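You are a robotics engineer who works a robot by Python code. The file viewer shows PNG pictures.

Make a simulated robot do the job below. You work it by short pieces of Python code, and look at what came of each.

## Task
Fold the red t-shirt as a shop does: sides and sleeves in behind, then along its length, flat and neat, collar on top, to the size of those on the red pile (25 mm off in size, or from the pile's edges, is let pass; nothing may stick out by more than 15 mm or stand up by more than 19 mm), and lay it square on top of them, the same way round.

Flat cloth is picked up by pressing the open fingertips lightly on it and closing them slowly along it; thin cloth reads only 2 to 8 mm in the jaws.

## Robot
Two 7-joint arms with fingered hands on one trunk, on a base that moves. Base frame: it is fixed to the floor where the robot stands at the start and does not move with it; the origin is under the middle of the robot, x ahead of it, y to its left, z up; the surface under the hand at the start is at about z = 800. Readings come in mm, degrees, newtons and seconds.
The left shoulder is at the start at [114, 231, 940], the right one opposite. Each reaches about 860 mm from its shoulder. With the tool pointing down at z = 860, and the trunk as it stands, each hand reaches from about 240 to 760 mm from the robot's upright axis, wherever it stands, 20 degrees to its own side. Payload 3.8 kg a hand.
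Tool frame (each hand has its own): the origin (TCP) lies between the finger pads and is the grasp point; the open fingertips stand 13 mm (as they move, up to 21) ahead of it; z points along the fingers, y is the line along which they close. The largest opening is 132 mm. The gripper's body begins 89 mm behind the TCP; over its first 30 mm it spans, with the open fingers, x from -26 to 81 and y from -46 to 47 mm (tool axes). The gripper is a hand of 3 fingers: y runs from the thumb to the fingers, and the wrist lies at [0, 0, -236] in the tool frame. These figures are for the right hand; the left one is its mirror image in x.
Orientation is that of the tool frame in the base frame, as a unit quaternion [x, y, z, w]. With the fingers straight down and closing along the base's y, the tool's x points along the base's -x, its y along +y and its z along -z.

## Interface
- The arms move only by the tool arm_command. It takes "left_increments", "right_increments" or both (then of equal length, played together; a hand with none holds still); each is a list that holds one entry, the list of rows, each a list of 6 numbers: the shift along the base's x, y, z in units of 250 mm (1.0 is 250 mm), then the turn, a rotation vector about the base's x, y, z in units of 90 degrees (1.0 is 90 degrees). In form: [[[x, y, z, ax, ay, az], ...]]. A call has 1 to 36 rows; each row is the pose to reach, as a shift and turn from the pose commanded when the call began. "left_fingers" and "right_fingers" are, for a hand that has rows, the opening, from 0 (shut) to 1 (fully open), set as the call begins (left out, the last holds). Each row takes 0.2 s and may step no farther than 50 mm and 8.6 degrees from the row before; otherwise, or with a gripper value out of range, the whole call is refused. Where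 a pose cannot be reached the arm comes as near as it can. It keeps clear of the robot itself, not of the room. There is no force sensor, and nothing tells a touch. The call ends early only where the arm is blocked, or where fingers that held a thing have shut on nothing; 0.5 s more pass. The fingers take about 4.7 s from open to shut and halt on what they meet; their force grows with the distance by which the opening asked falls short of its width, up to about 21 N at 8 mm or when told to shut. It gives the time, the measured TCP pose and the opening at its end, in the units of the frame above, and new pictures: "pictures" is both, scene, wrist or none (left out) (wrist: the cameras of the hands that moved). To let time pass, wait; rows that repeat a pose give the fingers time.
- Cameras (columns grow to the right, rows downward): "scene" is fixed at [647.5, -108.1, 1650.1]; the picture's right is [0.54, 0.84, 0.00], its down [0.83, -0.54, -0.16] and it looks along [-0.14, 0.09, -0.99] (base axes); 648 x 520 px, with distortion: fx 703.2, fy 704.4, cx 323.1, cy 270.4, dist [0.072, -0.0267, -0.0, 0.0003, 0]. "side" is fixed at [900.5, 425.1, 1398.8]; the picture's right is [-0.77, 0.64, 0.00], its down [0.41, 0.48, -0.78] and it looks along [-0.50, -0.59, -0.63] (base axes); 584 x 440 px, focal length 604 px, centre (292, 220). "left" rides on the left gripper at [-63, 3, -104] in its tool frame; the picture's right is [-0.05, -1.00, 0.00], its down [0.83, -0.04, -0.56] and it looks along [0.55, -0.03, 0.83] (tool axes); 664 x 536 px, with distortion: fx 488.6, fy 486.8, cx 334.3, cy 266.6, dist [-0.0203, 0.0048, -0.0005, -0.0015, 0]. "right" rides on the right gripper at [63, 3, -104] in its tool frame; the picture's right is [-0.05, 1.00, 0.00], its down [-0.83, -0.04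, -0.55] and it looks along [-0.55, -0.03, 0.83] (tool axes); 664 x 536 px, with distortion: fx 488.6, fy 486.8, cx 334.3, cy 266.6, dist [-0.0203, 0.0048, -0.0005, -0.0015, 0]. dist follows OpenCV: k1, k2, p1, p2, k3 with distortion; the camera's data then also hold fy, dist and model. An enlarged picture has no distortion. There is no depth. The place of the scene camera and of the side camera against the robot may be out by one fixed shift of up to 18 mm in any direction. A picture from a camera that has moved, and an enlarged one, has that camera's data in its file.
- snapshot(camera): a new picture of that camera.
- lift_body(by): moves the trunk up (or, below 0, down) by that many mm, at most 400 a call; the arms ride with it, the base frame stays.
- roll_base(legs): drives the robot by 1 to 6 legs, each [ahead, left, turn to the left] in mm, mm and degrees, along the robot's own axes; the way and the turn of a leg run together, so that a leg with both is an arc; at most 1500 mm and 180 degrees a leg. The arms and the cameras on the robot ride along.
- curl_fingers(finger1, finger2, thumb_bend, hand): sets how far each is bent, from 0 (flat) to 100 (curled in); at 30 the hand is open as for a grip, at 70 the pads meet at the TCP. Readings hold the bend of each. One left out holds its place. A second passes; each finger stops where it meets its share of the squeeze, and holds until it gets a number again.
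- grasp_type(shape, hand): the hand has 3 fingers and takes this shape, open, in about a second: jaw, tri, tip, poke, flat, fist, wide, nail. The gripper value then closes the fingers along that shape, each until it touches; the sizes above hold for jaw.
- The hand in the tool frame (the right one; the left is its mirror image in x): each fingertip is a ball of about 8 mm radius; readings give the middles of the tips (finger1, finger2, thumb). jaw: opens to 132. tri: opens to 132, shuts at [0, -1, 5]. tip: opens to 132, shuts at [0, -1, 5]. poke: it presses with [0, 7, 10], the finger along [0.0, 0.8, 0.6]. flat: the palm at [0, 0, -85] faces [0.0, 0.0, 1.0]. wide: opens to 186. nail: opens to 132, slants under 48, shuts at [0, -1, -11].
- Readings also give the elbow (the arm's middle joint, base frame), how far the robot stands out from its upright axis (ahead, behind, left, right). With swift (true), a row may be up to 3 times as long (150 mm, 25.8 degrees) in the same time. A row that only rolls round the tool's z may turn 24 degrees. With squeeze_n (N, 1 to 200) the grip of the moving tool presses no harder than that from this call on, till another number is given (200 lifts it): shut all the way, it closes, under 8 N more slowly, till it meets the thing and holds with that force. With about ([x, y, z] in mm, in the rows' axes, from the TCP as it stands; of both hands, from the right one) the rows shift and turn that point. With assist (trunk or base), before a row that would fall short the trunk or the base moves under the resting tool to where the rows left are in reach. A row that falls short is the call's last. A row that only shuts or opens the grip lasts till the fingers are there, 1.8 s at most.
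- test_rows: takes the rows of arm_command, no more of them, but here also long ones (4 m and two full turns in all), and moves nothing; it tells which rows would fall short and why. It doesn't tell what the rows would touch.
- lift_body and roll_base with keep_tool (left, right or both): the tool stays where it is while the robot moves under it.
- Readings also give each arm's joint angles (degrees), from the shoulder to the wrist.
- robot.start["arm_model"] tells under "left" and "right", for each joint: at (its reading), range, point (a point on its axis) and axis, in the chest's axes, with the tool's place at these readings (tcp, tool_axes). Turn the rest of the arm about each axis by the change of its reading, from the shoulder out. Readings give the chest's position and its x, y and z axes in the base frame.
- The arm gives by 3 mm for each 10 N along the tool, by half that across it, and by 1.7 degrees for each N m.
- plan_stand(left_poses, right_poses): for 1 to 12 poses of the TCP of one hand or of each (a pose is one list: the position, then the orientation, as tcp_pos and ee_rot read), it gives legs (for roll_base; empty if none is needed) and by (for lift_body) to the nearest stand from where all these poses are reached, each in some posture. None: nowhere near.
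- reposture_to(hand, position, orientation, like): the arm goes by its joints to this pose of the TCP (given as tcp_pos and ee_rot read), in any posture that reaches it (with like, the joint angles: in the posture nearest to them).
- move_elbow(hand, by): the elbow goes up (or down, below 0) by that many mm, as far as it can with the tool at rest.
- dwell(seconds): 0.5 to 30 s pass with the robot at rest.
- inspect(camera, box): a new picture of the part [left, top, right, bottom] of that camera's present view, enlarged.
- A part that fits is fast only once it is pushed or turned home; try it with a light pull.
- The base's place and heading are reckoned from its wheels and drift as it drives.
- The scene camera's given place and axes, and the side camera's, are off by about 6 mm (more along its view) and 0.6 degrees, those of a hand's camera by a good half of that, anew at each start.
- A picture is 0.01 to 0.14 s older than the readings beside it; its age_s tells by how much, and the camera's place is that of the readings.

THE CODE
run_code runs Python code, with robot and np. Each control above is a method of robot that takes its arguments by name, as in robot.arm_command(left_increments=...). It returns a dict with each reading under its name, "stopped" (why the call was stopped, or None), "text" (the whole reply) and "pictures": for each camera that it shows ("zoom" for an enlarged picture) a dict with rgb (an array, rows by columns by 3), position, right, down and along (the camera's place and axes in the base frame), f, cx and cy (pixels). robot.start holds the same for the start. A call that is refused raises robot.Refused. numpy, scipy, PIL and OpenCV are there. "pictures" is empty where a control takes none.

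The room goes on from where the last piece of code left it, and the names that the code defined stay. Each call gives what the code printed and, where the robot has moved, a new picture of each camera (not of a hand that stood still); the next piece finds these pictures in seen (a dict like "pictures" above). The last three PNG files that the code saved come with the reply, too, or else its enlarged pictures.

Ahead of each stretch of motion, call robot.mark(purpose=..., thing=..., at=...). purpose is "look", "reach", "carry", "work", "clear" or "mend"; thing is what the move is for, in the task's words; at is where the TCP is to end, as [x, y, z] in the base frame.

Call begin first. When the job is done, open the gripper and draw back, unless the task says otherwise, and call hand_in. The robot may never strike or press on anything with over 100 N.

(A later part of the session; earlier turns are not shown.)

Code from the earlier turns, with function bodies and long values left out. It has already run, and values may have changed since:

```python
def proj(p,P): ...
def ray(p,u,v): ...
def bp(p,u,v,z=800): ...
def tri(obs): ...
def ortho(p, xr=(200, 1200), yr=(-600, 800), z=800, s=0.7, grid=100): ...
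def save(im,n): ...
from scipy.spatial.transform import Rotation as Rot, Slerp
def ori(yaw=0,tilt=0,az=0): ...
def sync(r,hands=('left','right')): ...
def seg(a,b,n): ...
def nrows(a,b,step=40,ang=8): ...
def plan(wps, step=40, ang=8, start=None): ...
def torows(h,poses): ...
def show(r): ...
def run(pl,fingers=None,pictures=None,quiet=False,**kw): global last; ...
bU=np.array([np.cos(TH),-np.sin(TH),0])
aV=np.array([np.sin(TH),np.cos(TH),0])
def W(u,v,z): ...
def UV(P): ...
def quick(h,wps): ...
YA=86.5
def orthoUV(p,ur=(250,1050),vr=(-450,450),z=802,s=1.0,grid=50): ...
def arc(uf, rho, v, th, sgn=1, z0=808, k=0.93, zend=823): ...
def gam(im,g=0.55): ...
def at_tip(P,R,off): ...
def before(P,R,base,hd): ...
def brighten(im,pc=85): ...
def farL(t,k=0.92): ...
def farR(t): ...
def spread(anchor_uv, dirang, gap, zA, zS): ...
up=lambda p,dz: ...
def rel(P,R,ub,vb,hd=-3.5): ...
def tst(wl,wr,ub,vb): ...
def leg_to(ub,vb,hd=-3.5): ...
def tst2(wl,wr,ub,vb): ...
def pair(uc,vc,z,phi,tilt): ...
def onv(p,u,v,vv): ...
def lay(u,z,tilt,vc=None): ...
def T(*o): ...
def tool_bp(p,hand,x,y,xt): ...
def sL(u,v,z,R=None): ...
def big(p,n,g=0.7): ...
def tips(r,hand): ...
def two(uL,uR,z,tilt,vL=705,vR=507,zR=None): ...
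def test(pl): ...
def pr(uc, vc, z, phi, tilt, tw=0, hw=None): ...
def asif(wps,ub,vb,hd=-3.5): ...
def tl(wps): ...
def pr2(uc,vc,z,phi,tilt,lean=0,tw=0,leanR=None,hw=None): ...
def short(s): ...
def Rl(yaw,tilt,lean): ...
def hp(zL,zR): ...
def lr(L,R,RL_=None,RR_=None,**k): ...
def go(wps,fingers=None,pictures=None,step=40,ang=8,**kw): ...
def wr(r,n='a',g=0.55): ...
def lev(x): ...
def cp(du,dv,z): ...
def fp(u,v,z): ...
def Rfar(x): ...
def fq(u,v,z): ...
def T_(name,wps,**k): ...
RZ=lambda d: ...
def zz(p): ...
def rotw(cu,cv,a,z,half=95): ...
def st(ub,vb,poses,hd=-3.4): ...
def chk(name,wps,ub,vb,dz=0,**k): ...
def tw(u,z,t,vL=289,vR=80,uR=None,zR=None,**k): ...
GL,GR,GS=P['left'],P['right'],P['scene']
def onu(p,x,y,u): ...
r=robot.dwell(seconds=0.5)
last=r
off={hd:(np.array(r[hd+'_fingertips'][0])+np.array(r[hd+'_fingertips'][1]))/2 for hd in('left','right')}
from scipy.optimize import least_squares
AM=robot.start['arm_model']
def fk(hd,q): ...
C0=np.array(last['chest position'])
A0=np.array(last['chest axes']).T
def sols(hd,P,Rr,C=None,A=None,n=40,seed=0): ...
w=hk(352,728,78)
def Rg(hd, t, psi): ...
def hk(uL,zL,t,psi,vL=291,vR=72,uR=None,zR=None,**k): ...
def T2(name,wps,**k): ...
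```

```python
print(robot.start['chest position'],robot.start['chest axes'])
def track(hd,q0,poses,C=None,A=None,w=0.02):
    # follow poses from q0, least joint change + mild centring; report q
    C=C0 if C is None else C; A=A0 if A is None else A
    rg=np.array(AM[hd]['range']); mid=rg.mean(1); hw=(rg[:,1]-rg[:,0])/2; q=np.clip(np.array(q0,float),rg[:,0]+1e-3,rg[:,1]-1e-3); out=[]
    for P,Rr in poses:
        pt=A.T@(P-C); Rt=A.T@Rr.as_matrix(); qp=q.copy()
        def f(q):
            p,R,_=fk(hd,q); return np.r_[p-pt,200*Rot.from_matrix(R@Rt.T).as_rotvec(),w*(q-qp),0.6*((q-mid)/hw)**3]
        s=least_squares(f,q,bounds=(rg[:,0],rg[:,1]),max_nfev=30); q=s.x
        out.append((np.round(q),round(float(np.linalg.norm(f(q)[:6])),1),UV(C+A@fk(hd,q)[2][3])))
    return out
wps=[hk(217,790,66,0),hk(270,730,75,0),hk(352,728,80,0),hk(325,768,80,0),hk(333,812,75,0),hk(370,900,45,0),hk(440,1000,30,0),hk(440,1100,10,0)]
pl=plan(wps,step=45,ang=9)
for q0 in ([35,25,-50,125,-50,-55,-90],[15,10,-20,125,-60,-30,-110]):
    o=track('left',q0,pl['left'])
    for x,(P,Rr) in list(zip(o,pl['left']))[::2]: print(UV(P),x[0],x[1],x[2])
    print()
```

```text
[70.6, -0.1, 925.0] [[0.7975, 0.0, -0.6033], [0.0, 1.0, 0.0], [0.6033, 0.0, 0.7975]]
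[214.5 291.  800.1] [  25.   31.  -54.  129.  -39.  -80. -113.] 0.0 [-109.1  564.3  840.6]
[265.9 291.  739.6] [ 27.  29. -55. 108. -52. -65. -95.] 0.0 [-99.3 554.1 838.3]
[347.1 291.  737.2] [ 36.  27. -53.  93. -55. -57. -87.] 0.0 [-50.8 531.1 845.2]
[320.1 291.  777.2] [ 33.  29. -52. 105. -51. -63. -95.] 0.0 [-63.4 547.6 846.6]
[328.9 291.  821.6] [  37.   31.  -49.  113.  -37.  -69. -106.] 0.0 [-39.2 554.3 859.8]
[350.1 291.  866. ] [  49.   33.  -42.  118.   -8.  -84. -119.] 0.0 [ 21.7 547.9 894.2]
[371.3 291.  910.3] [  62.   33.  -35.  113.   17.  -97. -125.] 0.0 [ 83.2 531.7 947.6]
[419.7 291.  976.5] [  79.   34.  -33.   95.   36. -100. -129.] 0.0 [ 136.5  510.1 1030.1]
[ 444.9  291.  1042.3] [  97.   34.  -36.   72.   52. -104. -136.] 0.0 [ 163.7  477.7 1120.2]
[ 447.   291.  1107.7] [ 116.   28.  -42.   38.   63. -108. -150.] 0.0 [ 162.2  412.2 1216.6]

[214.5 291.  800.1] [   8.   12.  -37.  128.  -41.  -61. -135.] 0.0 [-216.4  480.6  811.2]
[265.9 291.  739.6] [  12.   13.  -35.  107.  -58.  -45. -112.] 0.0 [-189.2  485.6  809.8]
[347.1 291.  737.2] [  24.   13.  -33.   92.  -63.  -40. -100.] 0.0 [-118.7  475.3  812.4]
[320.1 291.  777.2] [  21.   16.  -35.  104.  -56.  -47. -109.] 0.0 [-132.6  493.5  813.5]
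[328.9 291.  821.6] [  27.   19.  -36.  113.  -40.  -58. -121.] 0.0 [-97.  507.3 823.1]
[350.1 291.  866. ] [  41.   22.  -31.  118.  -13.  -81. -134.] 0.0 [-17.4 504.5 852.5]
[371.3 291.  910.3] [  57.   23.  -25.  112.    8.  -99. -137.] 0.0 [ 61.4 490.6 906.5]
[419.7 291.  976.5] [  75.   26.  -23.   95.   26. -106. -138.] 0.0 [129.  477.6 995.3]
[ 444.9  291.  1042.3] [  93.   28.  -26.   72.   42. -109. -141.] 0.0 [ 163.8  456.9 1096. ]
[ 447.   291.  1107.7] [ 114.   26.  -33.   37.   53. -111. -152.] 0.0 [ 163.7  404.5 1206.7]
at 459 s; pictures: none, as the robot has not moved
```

```python
def chest(zc,ub=-220,vb=188):
    k=(1136-zc)/(1136-925); pit=18.6+k*(37.1-18.6); fw=19+k*(70.6-19)
    return W(ub+fw,vb,zc),(Rot.from_euler('z',-3.5,degrees=True)*Rot.from_euler('y',pit,degrees=True)).as_matrix()
qv=[119,72,-103,136,-88,66,86]
for zc,ub in ((925,-260),(925,-340),(830,-340)):
  for psi in (0,20,35):
    C,A=chest(zc,ub)
    wps=[hk(217,790,40,psi),hk(270,730,72,psi),hk(352,728,72,psi),hk(325,768,72,psi),hk(333,812,66,psi)]
    pl=plan(wps,step=45,ang=9,start={'left':(W(200,291,880),Rg('left',10,0)),'right':(W(200,72,880),Rg('right',10,0))})
    o=track('left',qv,pl['left'],C,A)
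    print(zc,ub,psi,'maxerr',max(x[1] for x in o),[list(o[i][0]) for i in (-6,-4,-1)])
```

```text
925 -260 0 maxerr 10.3 [[np.float64(155.0), np.float64(36.0), np.float64(-141.0), np.float64(136.0), np.float64(-159.0), np.float64(92.0), np.float64(156.0)], [np.float64(150.0), np.float64(47.0), np.float64(-132.0), np.float64(133.0), np.float64(-162.0), np.float64(89.0), np.float64(142.0)], [np.float64(150.0), np.float64(61.0), np.float64(-114.0), np.float64(136.0), np.float64(-149.0), np.float64(85.0), np.float64(121.0)]]
925 -260 20 maxerr 24.9 [[np.float64(45.0), np.float64(-15.0), np.float64(13.0), np.float64(137.0), np.float64(-164.0), np.float64(73.0), np.float64(-24.0)], [np.float64(50.0), np.float64(15.0), np.float64(-0.0), np.float64(133.0), np.float64(-164.0), np.float64(70.0), np.float64(9.0)], [np.float64(67.0), np.float64(36.0), np.float64(-10.0), np.float64(137.0), np.float64(-159.0), np.float64(87.0), np.float64(37.0)]]
925 -260 35 maxerr 5.4 [[np.float64(43.0), np.float64(36.0), np.float64(-5.0), np.float64(133.0), np.float64(-146.0), np.float64(52.0), np.float64(17.0)], [np.float64(49.0), np.float64(36.0), np.float64(-4.0), np.float64(129.0), np.float64(-143.0), np.float64(54.0), np.float64(16.0)], [np.float64(61.0), np.float64(41.0), np.float64(-1.0), np.float64(132.0), np.float64(-136.0), np.float64(70.0), np.float64(27.0)]]
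925 -340 0 maxerr 0.1 [[np.float64(149.0), np.float64(45.0), np.float64(-135.0), np.float64(122.0), np.float64(-164.0), np.float64(80.0), np.float64(142.0)], [np.float64(148.0), np.float64(49.0), np.float64(-130.0), np.float64(118.0), np.float64(-163.0), np.float64(75.0), np.float64(135.0)], [np.float64(147.0), np.float64(60.0), np.float64(-113.0), np.float64(120.0), np.float64(-150.0), np.float64(72.0), np.float64(113.0)]]
925 -340 20 maxerr 9.3 [[np.float64(54.0), np.float64(12.0), np.float64(1.0), np.float64(122.0), np.float64(-164.0), np.float64(64.0), np.float64(5.0)], [np.float64(60.0), np.float64(27.0), np.float64(-8.0), np.float64(118.0), np.float64(-164.0), np.float64(61.0), np.float64(22.0)], [np.float64(73.0), np.float64(40.0), np.float64(-13.0), np.float64(120.0), np.float64(-155.0), np.float64(75.0), np.float64(36.0)]]
925 -340 35 maxerr 0.0 [[np.float64(65.0), np.float64(64.0), np.float64(-34.0), np.float64(117.0), np.float64(-158.0), np.float64(30.0), np.float64(55.0)], [np.float64(70.0), np.float64(63.0), np.float64(-33.0), np.float64(113.0), np.float64(-149.0), np.float64(30.0), np.float64(48.0)], [np.float64(78.0), np.float64(67.0), np.float64(-30.0), np.float64(115.0), np.float64(-132.0), np.float64(41.0), np.float64(45.0)]]
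830 -340 0 maxerr 0.0 [[np.float64(135.0), np.float64(66.0), np.float64(-88.0), np.float64(131.0), np.float64(-161.0), np.float64(91.0), np.float64(102.0)], [np.float64(136.0), np.float64(66.0), np.float64(-86.0), np.float64(126.0), np.float64(-158.0), np.float64(87.0), np.float64(98.0)], [np.float64(142.0), np.float64(68.0), np.float64(-77.0), np.float64(123.0), np.float64(-140.0), np.float64(87.0), np.float64(88.0)]]
830 -340 20 maxerr 0.0 [[np.float64(106.0), np.float64(78.0), np.float64(-59.0), np.float64(133.0), np.float64(-163.0), np.float64(61.0), np.float64(85.0)], [np.float64(108.0), np.float64(77.0), np.float64(-56.0), np.float64(127.0), np.float64(-158.0), np.float64(59.0), np.float64(80.0)], [np.float64(118.0), np.float64(77.0), np.float64(-51.0), np.float64(124.0), np.float64(-136.0), np.float64(64.0), np.float64(70.0)]]
830 -340 35 maxerr 0.0 [[np.float64(94.0), np.float64(85.0), np.float64(-48.0), np.float64(128.0), np.float64(-155.0), np.float64(34.0), np.float64(76.0)], [np.float64(98.0), np.float64(82.0), np.float64(-47.0), np.float64(122.0), np.float64(-146.0), np.float64(33.0), np.float64(67.0)], [np.float64(109.0), np.float64(84.0), np.float64(-46.0), np.float64(120.0), np.float64(-121.0), np.float64(41.0), np.float64(55.0)]]
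at 459 s; pictures: none, as the robot has not moved
```

```python
def sweep(hd,qa,qb,n=11):
    for s in np.linspace(0,1,n):
        q=np.array(qa)*(1-s)+np.array(qb)*s; p,R,pts=fk(hd,q)
        pp=[C0+A0@(p+R@np.array(o)) for o in ([0,0,0],[0,-95,-9])]
        print(round(s,1),UV(pp[0]),UV(pp[1]),'wrist',UV(C0+A0@pts[5]),'elb',UV(C0+A0@pts[3]))
qa=last['left_joint angles']
for tgt,q0 in ((hk(200,770,75,0),[25,31,-54,129,-39,-80,-113]),(hk(215,770,75,0),[50,45,-90,129,-25,-100,-85])):
    qb=track('left',q0,[tgt['left']]*2)[-1]; print(qb); sweep('left',qa,qb[0])
```

```text
(array([  20.,   32.,  -59.,  123.,  -56.,  -73., -101.]), 0.0, array([-140. ,  569.9,  838.2]))
0.0 [215.3 288.6 800.3] [245.5 288.5 890.8] wrist [-8.00e-01  2.89e+02  8.96e+02] elb [ 165.1  373.4 1130.1]
0.1 [114.3 282.2 699. ] [181.8 251.  758.7] wrist [-27.5 268.  887.6] elb [ 161.7  393.5 1082.3]
0.2 [-15.1 250.2 651.3] [ 61.  196.  670.7] wrist [-47.6 248.9 885.4] elb [ 150.7  414.3 1036.2]
0.3 [-135.8  191.1  666.9] [-72.7 119.5 668.6] wrist [-60.2 233.1 886.9] elb [132.5 435.6 993. ]
0.4 [-209.7  115.2  735.5] [-154.8   38.6  750.8] wrist [-65.3 221.6 889.4] elb [107.5 457.1 953.6]
0.5 [-212.5   42.7  829.1] [-148.5  -14.7  870.5] wrist [-63.9 215.8 890.7] elb [ 76.5 478.3 918.9]
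0.6 [-143.4   -2.5  911.1] [-68.8 -16.2 969. ] wrist [-57.6 216.6 888.9] elb [ 40.1 499.2 889.6]
0.7 [-2.720e+01 -8.000e-01  9.506e+02] [  36.1   33.6 1013.2] wrist [-48.9 224.6 882.9] elb [ -0.9 519.3 866.4]
0.8 [ 94.6  56.  933.3] [ 125.2  113.2 1003.3] wrist [-40.3 240.2 872.3] elb [-45.5 538.4 850.1]
0.9 [178.4 161.  866.8] [184.3 201.8 952.9] wrist [-34.4 263.3 857.7] elb [-92.7 556.2 840.9]
1.0 [194.3 294.3 777.1] [211.  294.5 871. ] wrist [-33.4 293.5 840.4] elb [-141.4  572.4  839.3]
(array([ 49.,  40., -86., 122., -43., -95., -81.]), 0.0, array([  4.7, 582.9, 901.8]))
0.0 [215.3 288.6 800.3] [245.5 288.5 890.8] wrist [-8.00e-01  2.89e+02  8.96e+02] elb [ 165.1  373.4 1130.1]
0.1 [130.2 301.1 703.1] [197.8 270.5 763.1] wrist [-13.7 277.9 889.1] elb [ 164.6  393.9 1099.3]
0.2 [ 13.3 287.8 651.7] [ 92.6 237.6 669.2] wrist [-23.5 268.2 884.3] elb [ 160.2  414.9 1069.1]
0.3 [-100.5  241.4  656.1] [-31.  176.3 649.2] wrist [-30.1 260.2 880.9] elb [ 152.   436.1 1040.1]
0.4 [-173.9  169.   708.2] [-112.5   96.   706.7] wrist [-33.5 254.6 877.9] elb [ 140.   457.5 1012.7]
0.5 [-181.8   90.8  784.5] [-112.4   28.7  805.5] wrist [-34.1 251.7 874.8] elb [124.6 478.9 987.2]
0.6 [-121.2   33.6  853.9] [-39.6   6.9 895.4] wrist [-32.5 251.9 870.9] elb [106.  500.1 964. ]
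0.7 [-14.   21.  890.3] [ 62.   40.7 944.6] wrist [-29.2 255.6 865.8] elb [ 84.5 521.1 943.5]
0.8 [101.9  64.8 882.4] [148.8 113.5 949.7] wrist [-25.  262.8 859.4] elb [ 60.3 541.6 926.1]
0.9 [185.9 160.  837.9] [203.2 200.1 922.7] wrist [-20.8 273.8 851.4] elb [ 34.  561.5 911.9]
1.0 [210.7 286.4 779.9] [227.  287.7 873.9] wrist [-17.3 288.4 842.2] elb [  6.  580.6 901.2]
at 459 s; pictures: none, as the robot has not moved
```

```python
pl_=robot.snapshot(camera='left')['pictures']['left']
Pt=np.array(last['left_tcp_pos']);Rt=Rot.from_quat(last['left_ee_rot'])
def tool_xy(px,py,x):
    d=Rt.inv().apply(ray(pl_,px,py));o=Rt.inv().apply(np.asarray(pl_['position'])-Pt); return np.round(o+d*(x-o[0])/d[0],1)
print(tool_xy(325,183,-12),tool_xy(232,174,-23),tool_xy(102,247,-24))
def T3(name,wps,ub,**k):
    d=W(ub-(-220),0,0)
    w=[{h_:((v[0]-d,v[1]) if h_ in('left','right') else v) for h_,v in x.items()} for x in wps]; T2(name,w,**k)
for ub in (-220,-160,-110):
  for t in (54,60,66):
    for psi in (0,-8):
        T3('ub%d t%d psi%d'%(ub,t,psi),[hk(352,728,t,psi),hk(352,742,t,psi),hk(325,768,t,psi),hk(333,797,t,psi),hk(333,812,t-5,psi),hk(370,900,40,0),hk(440,1000,30,0)],ub,step=30)
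```

```text
[-12.    3.5  13.7] [-23.   22.6  -8.9] [-24.   36.3 -40.4]
ub-220 t54 psi0 21 | every row is in reach
ub-220 t54 psi-8 21 | every row is in reach
ub-220 t60 psi0 20 | right hand would fall short: row 5 (row 5: joint 3, 5 at its end (1 is at the shoulder); short by 21.0 mm and 1.0 degrees; another
ub-220 t60 psi-8 20 | every row is in reach
ub-220 t66 psi0 20 | left hand would fall short: row 5, 6 (row 5: joint 3, 5 at its end (1 is at the shoulder); short by 30.0 mm and 1.0 degrees; anoth || right hand would fall short: row 3, 4, 5, 6, 7, 8, 9 (row 3: joint 3, 5 at its end (1 is at the shoulder); short by 11.0 mm and 1.
ub-220 t66 psi-8 20 | every row is in reach
ub-160 t54 psi0 19 | every row is in reach
ub-160 t54 psi-8 19 | every row is in reach
ub-160 t60 psi0 19 | every row is in reach
ub-160 t60 psi-8 19 | every row is in reach
ub-160 t66 psi0 19 | right hand would fall short: row 3, 4, 5, 6 (row 3: joint 3, 5 at its end (1 is at the shoulder); short by 13.0 mm and 0.0 degrees
ub-160 t66 psi-8 19 | every row is in reach
ub-110 t54 psi0 18 | every row is in reach
ub-110 t54 psi-8 18 | every row is in reach
ub-110 t60 psi0 18 | every row is in reach
ub-110 t60 psi-8 18 | every row is in reach
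ub-110 t66 psi0 18 | right hand would fall short: row 3 (row 3: joint 3, 5, 7 at its end (1 is at the shoulder); short by 12.0 mm and 1.0 degrees; anot
ub-110 t66 psi-8 18 | every row is in reach
at 459 s; pictures: scene, side
```

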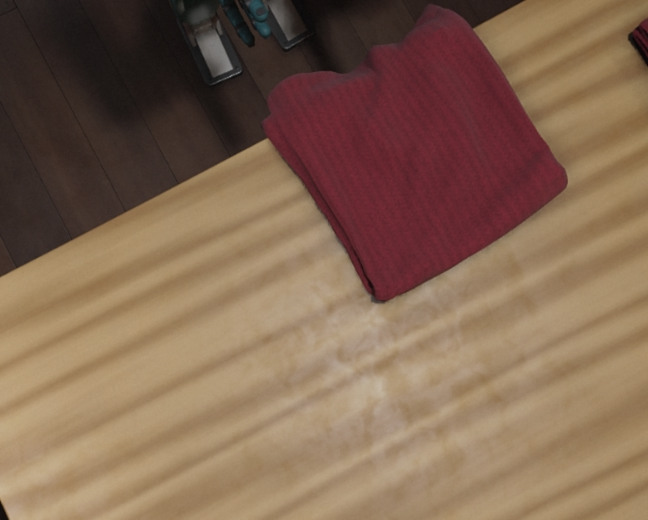

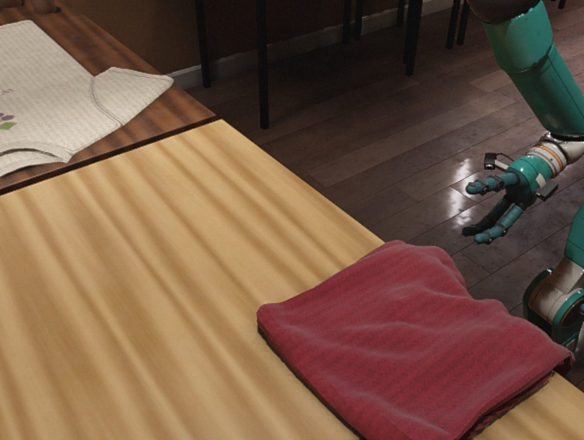

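```python
robot.mark(purpose='reach',thing='red t-shirt',at=[float(x) for x in W(335,287,812)])
for hd in ('left','right'):
    r=robot.curl_fingers(finger1=58,finger2=58,hand=hd); last=r
VL,VR=287,74
off70=dict(off); off={'left':np.array([0,26.,11]),'right':np.array([0,26.,11])}
for t,psi in ((66,-8),(70,-8),(72,-12)):
    T2('t%d'%t,[hk(265,724,t,psi,VL,VR),hk(350,724,t,psi,VL,VR),hk(330,745,t,psi,VL,VR),hk(332,790,t,psi,VL,VR)],step=25)
r=go([hk(262,726,66,-8,VL,VR),hk(305,724,66,-8,VL,VR,zR=721)],step=25,pictures='wrist')
for hd in ('left','right'): print(hd,r[hd+'_fingertips'],tips(r,hd))
P=r['pictures']; G2L,G2R=P['left'],P['right']
save(gam(np.hstack([np.rot90(P['left']['rgb'],1),np.rot90(P['right']['rgb'],-1)]),0.45),'a')
```

```text
t66 11 | every row is in reach
t70 11 | every row is in reach
t72 11 | every row is in reach
t 462.4 stopped None
left [323.1, 266.1, 752.8] cmd [322.5 266.3 752.2] dR 0.2 gap 112.1 q [105.9, 18.7, -135.0, 105.4, -160.2, 91.7, 153.5] elb [188.1, 379.2, 1104.0]
right [310.3, 56.8, 748.8] cmd [309.7  56.7 749.2] dR 0.3 gap 112.5 q [104.6, 20.8, -135.1, 105.8, -162.9, 91.6, 152.7] elb [161.0, -41.1, 1098.9]
base [-208.1, 201.5, -3.9] chest [-189.1, 200.1, 1136.2]
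left [[-12.4, 29.2, 5.9], [12.7, 28.9, 5.5], [-0.2, -97.1, -9.0]] [array([298.1, 298.5, 724.5]), array([301. , 273.6, 723.4]), array([337.7, 283.9, 845.1])]
right [[12.1, 29.2, 5.9], [-12.1, 29.7, 6.1], [-0.3, -97.0, -8.5]] [array([298.1,  62.7, 720.5]), array([301.2,  86.6, 718.5]), array([338.2,  77.6, 840.8])]
at 462 s; pictures: scene, right, left, side, a.png
```

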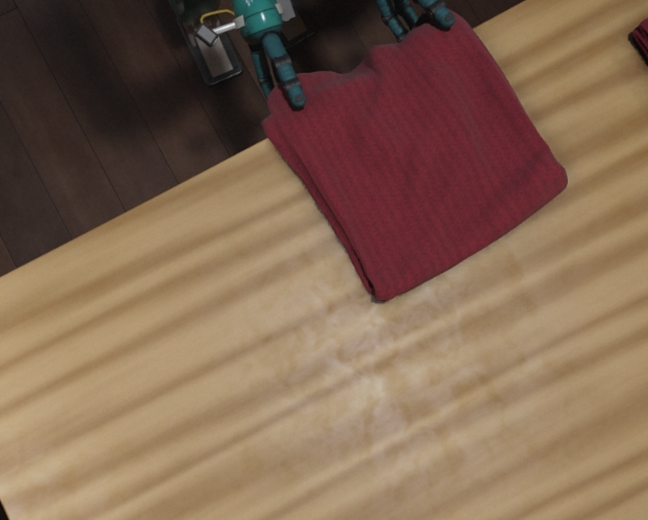

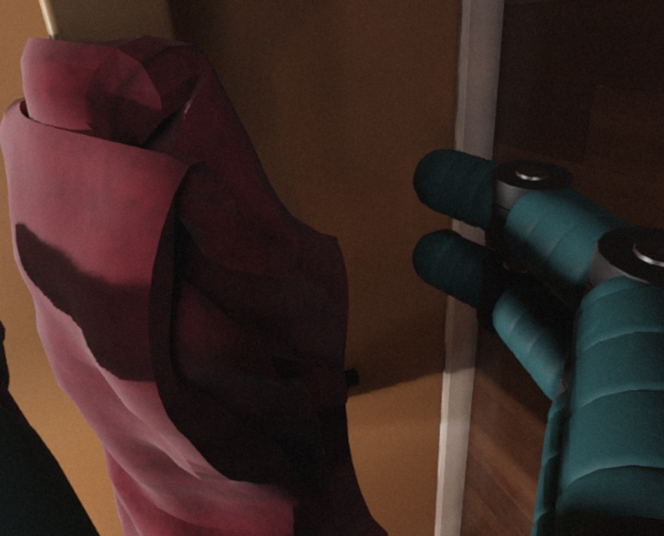

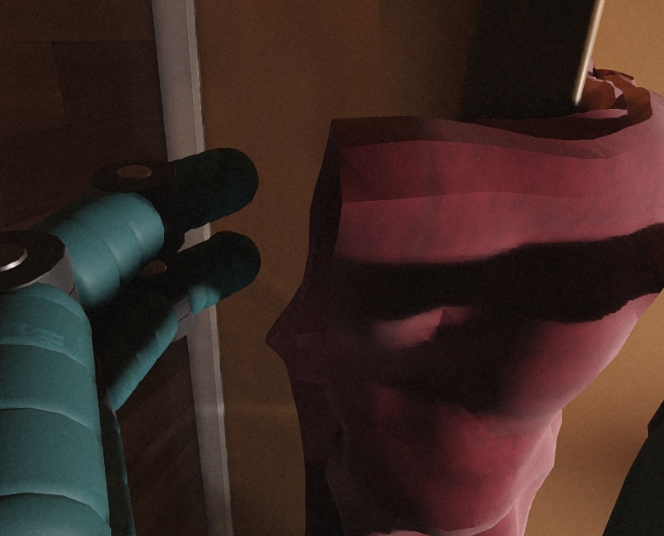

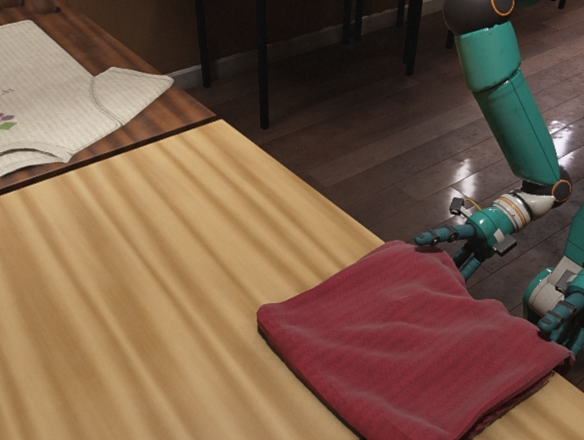

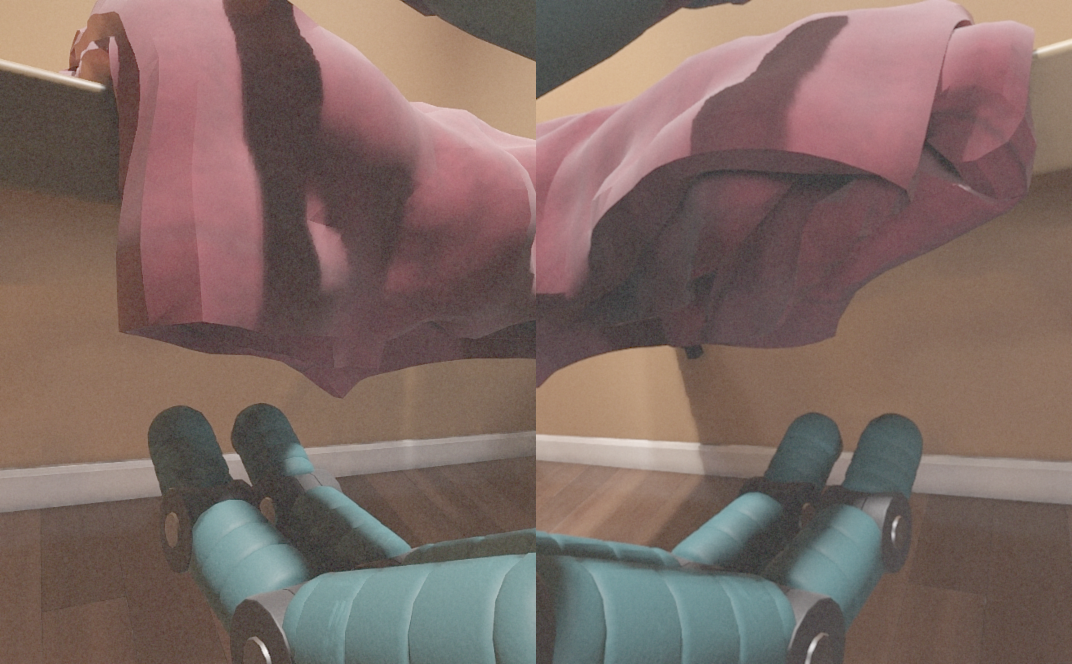

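```python
for k,o in {'tipR':[(GR,358,118),(G2R,337,237)],'hemR':[(GR,280,50),(G2R,193,166)],'tipL':[(GL,274,197),(G2L,265,341)],'hemL':[(GL,311,51),(G2L,331,119)],'collarbaseR':[(GR,335,97),(G2R,292,215)]}.items():
    X,e=tri(o); print(k,UV(X),np.round(e,1))
def edge(obs):
    A=[];b=[]
    for p,x,y in obs:
        d=ray(p,x,y);o=np.asarray(p['position']); du,dz=d@bU,d[2]; n=np.array([dz,-du])/np.hypot(du,dz); A.append(n); b.append(n@np.array([o@bU,o[2]]))
    return np.linalg.lstsq(np.array(A),np.array(b),rcond=None)[0]
print('top',edge([(GL,461,20),(G2L,590,50)]),'bottom',edge([(GL,394,30),(G2L,468,50)]))
for u in (335,345):
    print(u,'R shoulder',[list(onu(G2R,*p,u)) for p in [(190,45),(230,110),(290,215),(337,237)]])
    print(u,'L edge',[list(onu(G2L,*p,u)) for p in [(310,220),(300,290),(265,341)]])
```

```text
tipR [357.7  95.8 723.5] [1. 1.]
hemR [308.5  49.8 777.7] [0.9 0.9]
tipL [320.3 240.5 722.9] [0.4 0.4]
hemL [279.  321.3 761.5] [0.1 0.1]
collarbaseR [325.8  73.1 750.2] [1.5 1.5]
top [336.36599922 799.06577211] bottom [336.18518165 772.10932828]
335 R shoulder [[np.float64(335.0), np.float64(27.7), np.float64(770.2)], [np.float64(335.0), np.float64(43.6), np.float64(762.6)], [np.float64(335.0), np.float64(75.0), np.float64(748.9)], [np.float64(335.0), np.float64(85.1), np.float64(734.1)]]
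335 L edge [[np.float64(335.0), np.float64(280.1), np.float64(731.5)], [np.float64(335.0), np.float64(254.2), np.float64(728.5)], [np.float64(335.0), np.float64(228.7), np.float64(714.4)]]
345 R shoulder [[np.float64(345.0), np.float64(27.7), np.float64(768.6)], [np.float64(345.0), np.float64(44.8), np.float64(760.5)], [np.float64(345.0), np.float64(78.7), np.float64(745.8)], [np.float64(345.0), np.float64(89.5), np.float64(729.9)]]
345 L edge [[np.float64(345.0), np.float64(276.0), np.float64(726.7)], [np.float64(345.0), np.float64(248.1), np.float64(723.5)], [np.float64(345.0), np.float64(220.7), np.float64(708.3)]]
at 462 s; pictures: none, as the robot has not moved
```

```python
off={'left':np.array([0,29.2,5.9]),'right':np.array([0,29.3,6.0])}
r=go([hk(320,715,69,-8,VL,VR,zR=718),hk(350,715,70,-8,VL,VR,zR=718)],step=15,pictures='wrist')
P=r['pictures']; G3L,G3R=P['left'],P['right']
for hd in ('left','right'): print(hd,tips(r,hd))
save(gam(np.hstack([np.rot90(P['left']['rgb'],1),np.rot90(P['right']['rgb'],-1)]),0.45),'a')
```

```text
t 463.5 stopped None
left [372.1, 264.0, 744.5] cmd [371.3 264.  744.4] dR 0.2 gap 112.5 q [103.6, 17.9, -136.1, 94.4, -163.2, 86.8, 152.6] elb [186.0, 379.0, 1088.9]
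right [358.6, 53.3, 746.8] cmd [358.3  53.1 747.6] dR 0.2 gap 112.5 q [104.2, 19.3, -137.1, 95.9, -164.3, 86.3, 153.1] elb [160.0, -33.8, 1094.0]
base [-208.1, 201.4, -3.9] chest [-189.2, 200.0, 1136.2]
left [array([349.2, 299.2, 715.6]), array([352.2, 274.3, 714.9]), array([380.1, 285.4, 838.8])]
right [array([348.5,  62.2, 718. ]), array([351.7,  86.1, 716.2]), array([380.2,  76.9, 840.8])]
at 464 s; pictures: scene, right, left, side, a.png
```

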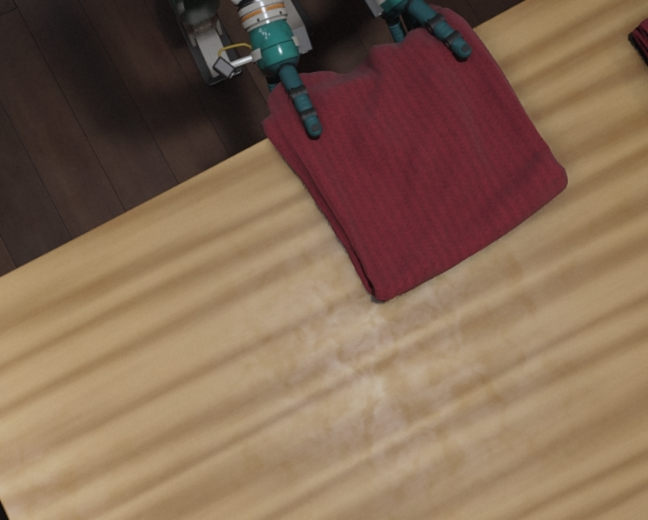

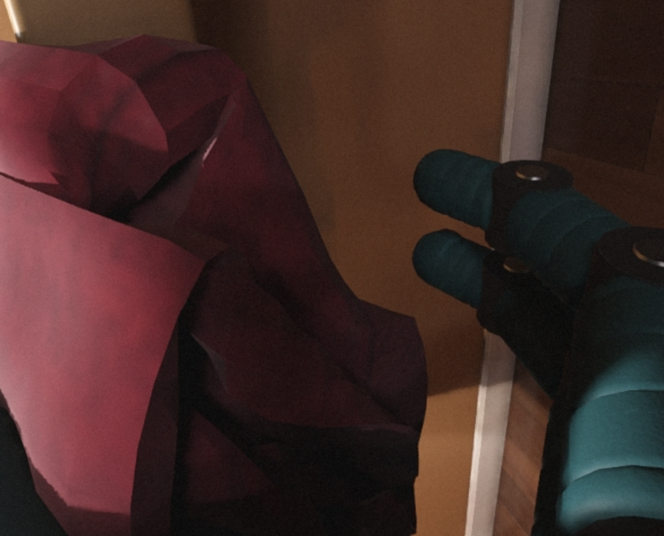

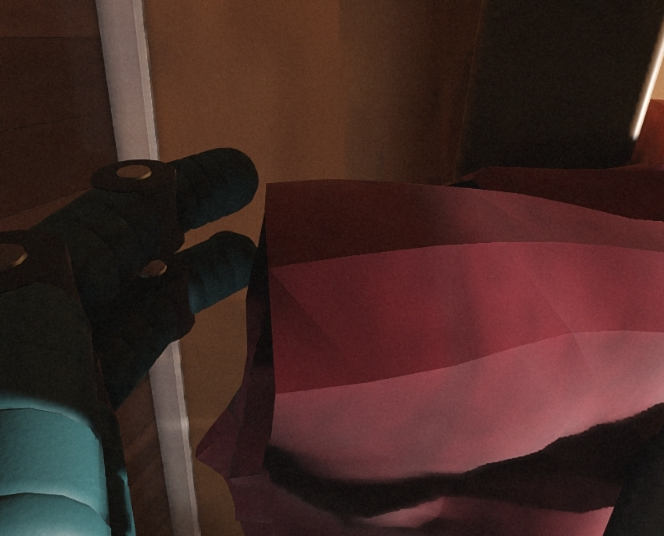

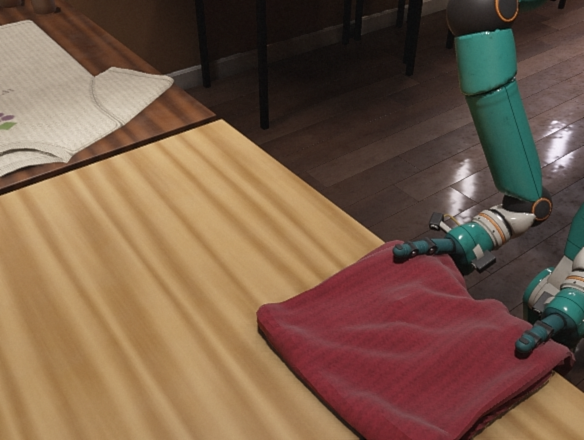

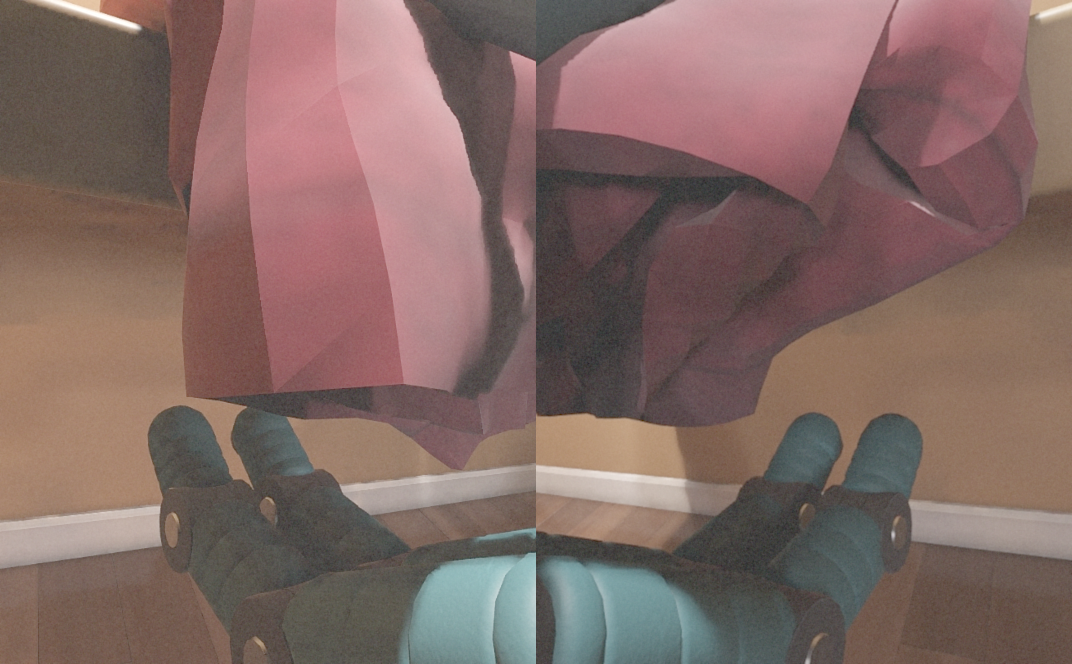

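```python
for k,o in {'tipR':[(G2R,337,237),(G3R,414,318)],'hemR':[(GR,280,50),(G2R,193,166),(G3R,208,260)],'tipL':[(GL,274,197),(G2L,265,341),(G3L,195,457)],'hemL':[(GL,311,51),(G2L,331,119),(G3L,267,184)],'collarbaseR':[(GR,335,97),(G2R,292,215),(G3R,358,298)],'shoulderR':[(G2R,192,45),(G3R,232,60)]}.items():
    X,e=tri(o); print(k,UV(X),np.round(e,1))
print('top L',edge([(GL,461,20),(G2L,590,50),(G3L,648,90)]),'bottom L',edge([(GL,394,30),(G2L,468,50),(G3L,472,80)]))
print('top R',edge([(GR,281,480),(G2R,47,20),(G3R,14,20)]),'bottom R',edge([(GR,324,500),(G2R,172,20),(G3R,195,20)]))
print(edge([(G2R,47,20),(G3R,14,20)]),edge([(G2R,172,20),(G3R,195,20)]))
```

```text
tipR [327.5  81.9 737.5] [0.2 0.2]
hemR [303.1  49.  778.7] [1.4 0.7 0.7]
tipL [322.5 239.  721.8] [0.7 0.3 0.4]
hemL [304.4 316.7 750.3] [1.  0.3 0.8]
collarbaseR [325.7  73.  750.5] [1.6 1.4 0.5]
shoulderR [274.8  27.3 778. ] [1. 1.]
top L [341.69267282 798.46969648] bottom L [338.0494423  771.61486011]
top R [352.42429578 800.5384963 ] bottom R [330.02184503 773.58043889]
[353.39048138 800.67444413] [355.85140775 770.7341001 ]
at 464 s; pictures: none, as the robot has not moved
```

```python
for hd in ('left','right'):
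    r=robot.curl_fingers(finger1=70,finger2=70,hand=hd); last=r
off={'left':np.array([0,8.3,6.2]),'right':np.array([0,8.4,6.1])}
r=go([hk(346,748,70,-8,VL,VR,zR=751,n=2),hk(329,761,70,-8,VL,VR,zR=763,n=2),hk(326,778,70,-8,VL,VR,n=2)],pictures='wrist')
P=r['pictures']
for hd in ('left','right'): print(hd,r[hd+'_fingertips'],tips(r,hd))
save(gam(np.hstack([np.rot90(P['left']['rgb'],1),np.rot90(P['right']['rgb'],-1)]),0.45),'a')
```

```text
t 469.2 stopped None
left [339.9, 266.0, 787.8] cmd [339.9 265.9 787.9] dR 0.2 gap 92.1 q [108.9, 20.5, -134.6, 107.1, -161.0, 93.9, 153.6] elb [191.1, 383.1, 1124.1]
right [326.7, 54.7, 787.9] cmd [327.2  55.  788. ] dR 0.2 gap 92.1 q [109.3, 21.6, -136.1, 108.2, -162.2, 93.2, 154.2] elb [164.0, -37.0, 1128.0]
base [-208.1, 201.4, -3.9] chest [-189.3, 200.0, 1136.3]
left [[-12.7, 9.7, 5.8], [11.5, 8.6, 5.7], [-0.2, -97.1, -9.0]] [array([323.5, 299.6, 777.3]), array([326.9, 275.6, 777.3]), array([347.7, 285.6, 882.1])]
right [[11.5, 8.0, 5.2], [-11.9, 8.1, 5.5], [-0.3, -97.0, -8.5]] [array([323.3,  62.4, 779.2]), array([326.6,  85.5, 777.8]), array([348.3,  76.3, 881.9])]
at 469 s; pictures: scene, right, left, side, a.png
```

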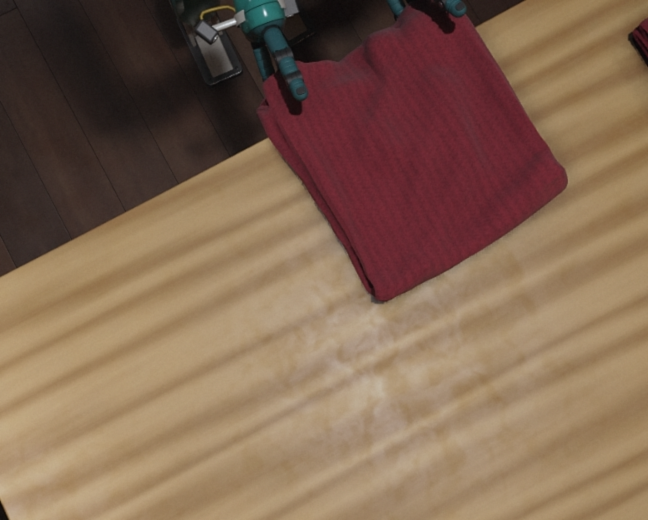

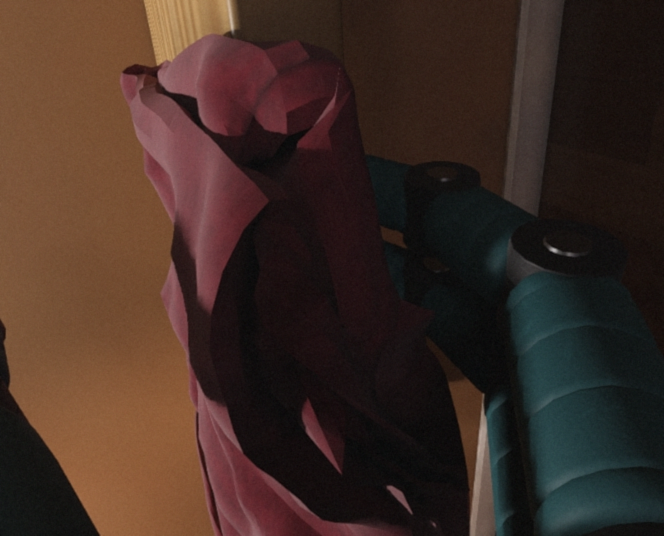

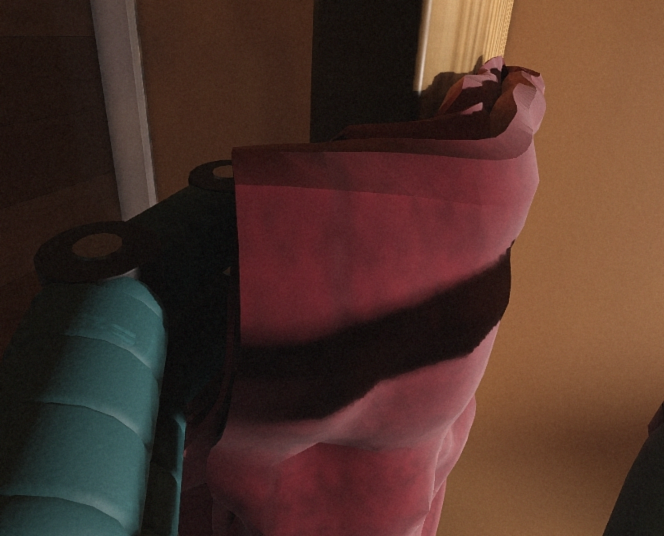

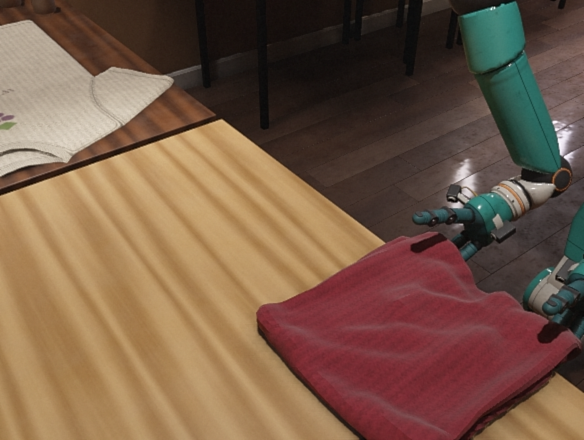

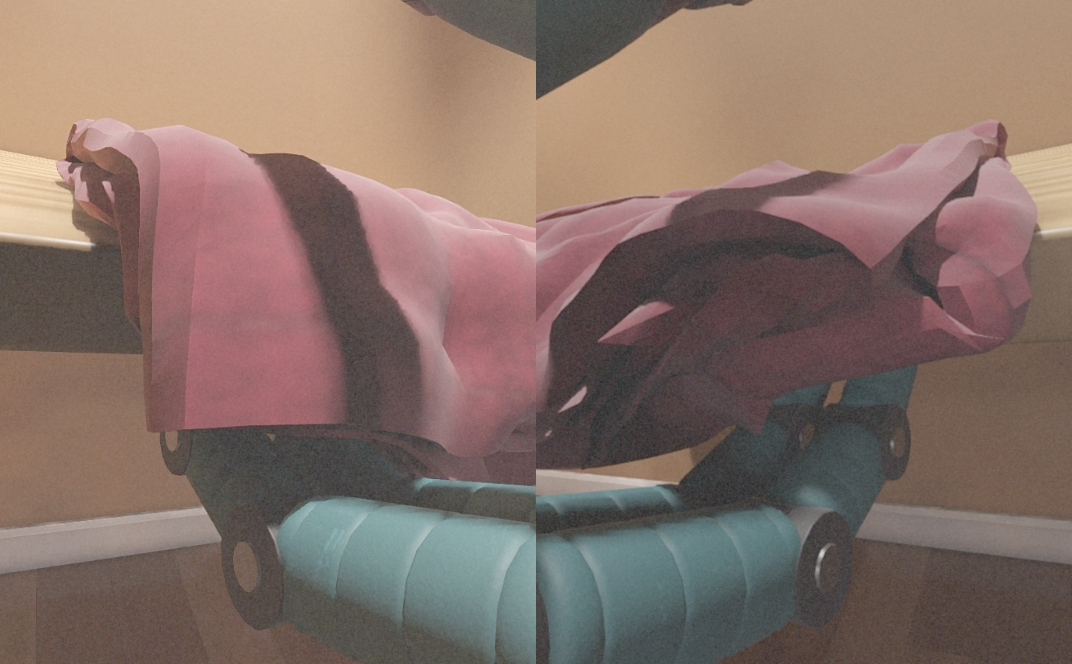

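```python
r=go([hk(330,794,70,-8,VL,VR,n=2),hk(338,809,68,-8,VL,VR,n=3)],pictures='both')
P=r['pictures']
for hd in ('left','right'): print(hd,r[hd+'_fingertips'],tips(r,hd))
save(gam(np.hstack([np.rot90(P['left']['rgb'],1),np.rot90(P['right']['rgb'],-1)]),0.45),'a')
save(gam(orthoUV(P['scene'],ur=(230,700),vr=(-50,420),z=818,s=2),0.6),'c')
```

```text
t 470.7 stopped None
left [352.4, 264.8, 819.3] cmd [352.3 265.1 819. ] dR 0.3 gap 92.1 q [114.2, 23.7, -133.3, 110.3, -158.2, 90.1, 151.0] elb [192.0, 391.0, 1160.9]
right [339.5, 53.8, 819.0] cmd [339.5  54.2 819.1] dR 0.2 gap 92.1 q [113.7, 25.8, -133.6, 111.4, -160.3, 89.8, 150.4] elb [164.2, -52.0, 1161.0]
base [-208.1, 201.4, -3.9] chest [-189.5, 199.7, 1136.7]
left [[-12.7, 9.7, 5.8], [11.5, 8.6, 5.7], [-0.2, -97.1, -9.0]] [array([335.7, 299.2, 808.8]), array([339.1, 275.2, 808.6]), array([363.2, 284.6, 912.8])]
right [[11.5, 8.0, 5.2], [-11.9, 8.1, 5.5], [-0.3, -97.0, -8.5]] [array([335.9,  62.3, 810.3]), array([339.1,  85.4, 808.8]), array([364. ,  76.2, 912.1])]
at 471 s; pictures: scene, right, left, side, a.png, c.png
```

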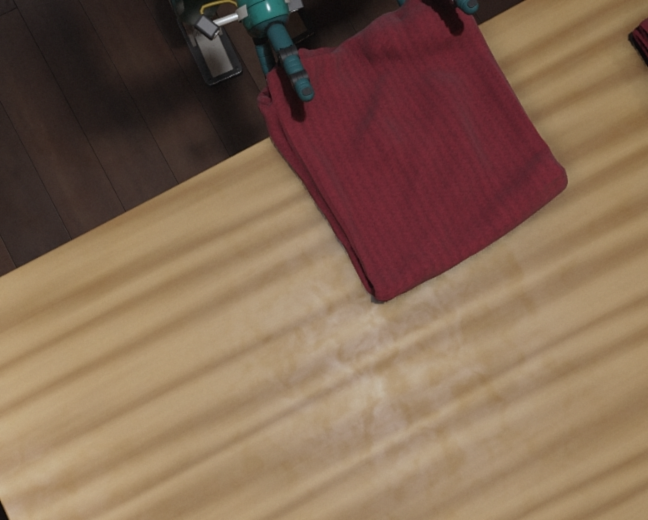

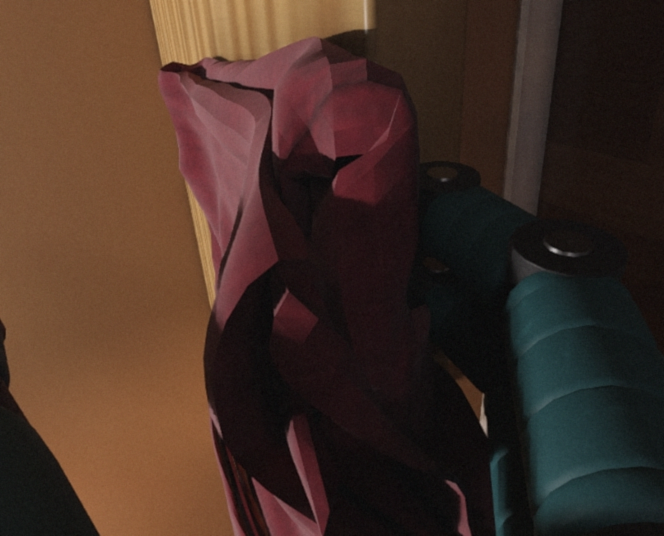

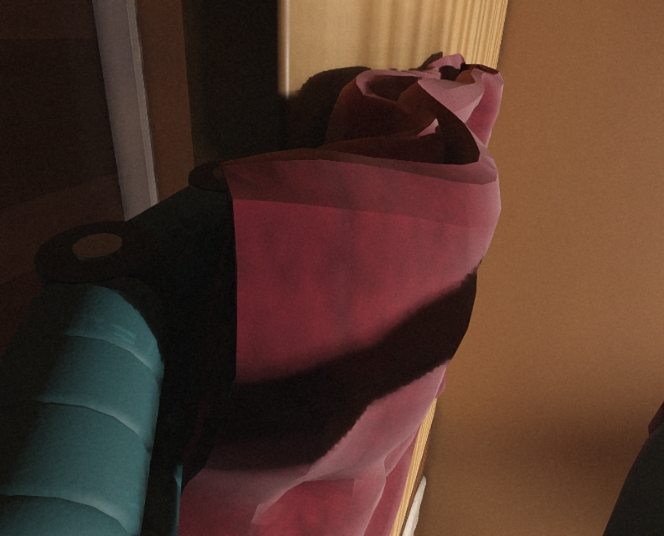

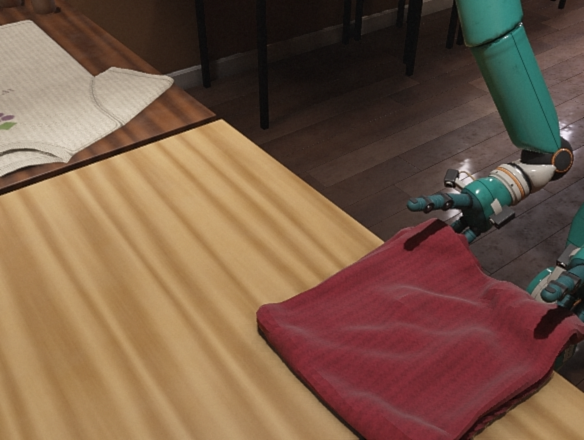

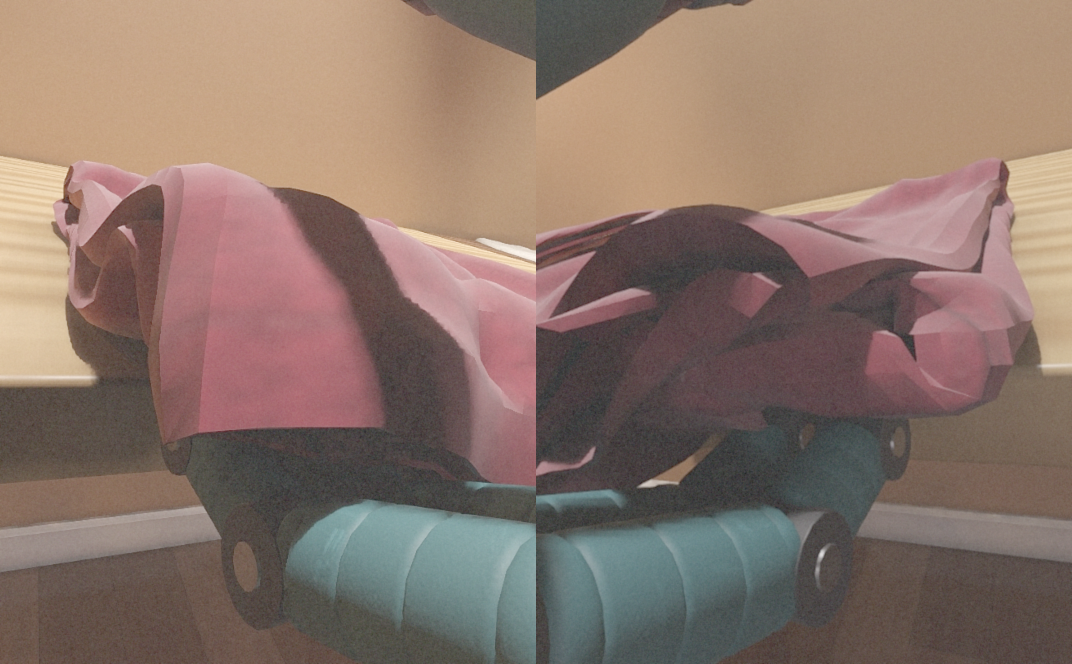

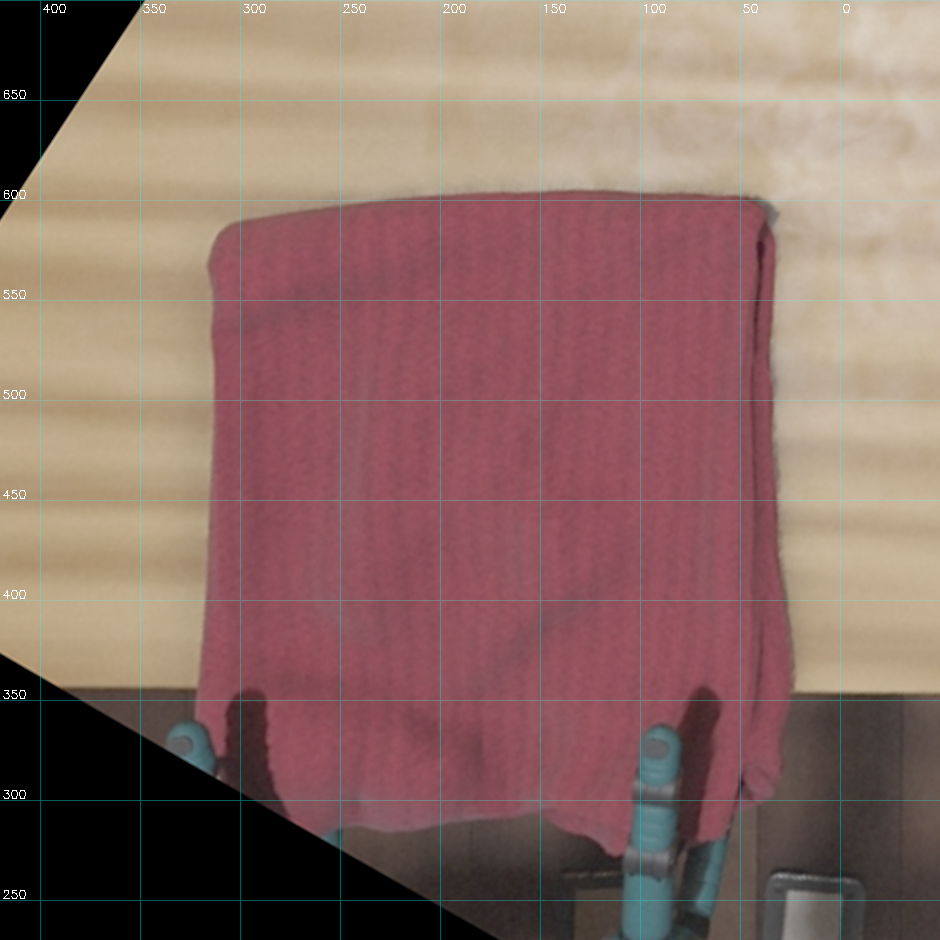

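```python
for hd in ('left','right'):
    r=robot.curl_fingers(thumb_bend=68,hand=hd); last=r
r=robot.dwell(seconds=1.5); last=r
for hd in ('left','right'): print(hd,r[hd+'_fingertips'],r[hd+'_bend'],r[hd+'_finger_gap'])
a=robot.snapshot(camera='left')['pictures']['left'];b=robot.snapshot(camera='right')['pictures']['right']
save(gam(np.hstack([np.rot90(a['rgb'],1),np.rot90(b['rgb'],-1)]),0.45),'a')
```

```text
left [[-12.7, 9.7, 5.8], [11.5, 8.6, 5.7], [0.2, -16.1, 5.5]] [69.0, 69.0, 67.0] 12.9
right [[11.7, 9.3, 4.8], [-11.4, 8.7, 4.7], [0.6, -15.6, 4.9]] [70.0, 69.0, 68.0] 11.1
at 476 s; pictures: scene, right, left, side, a.png
```

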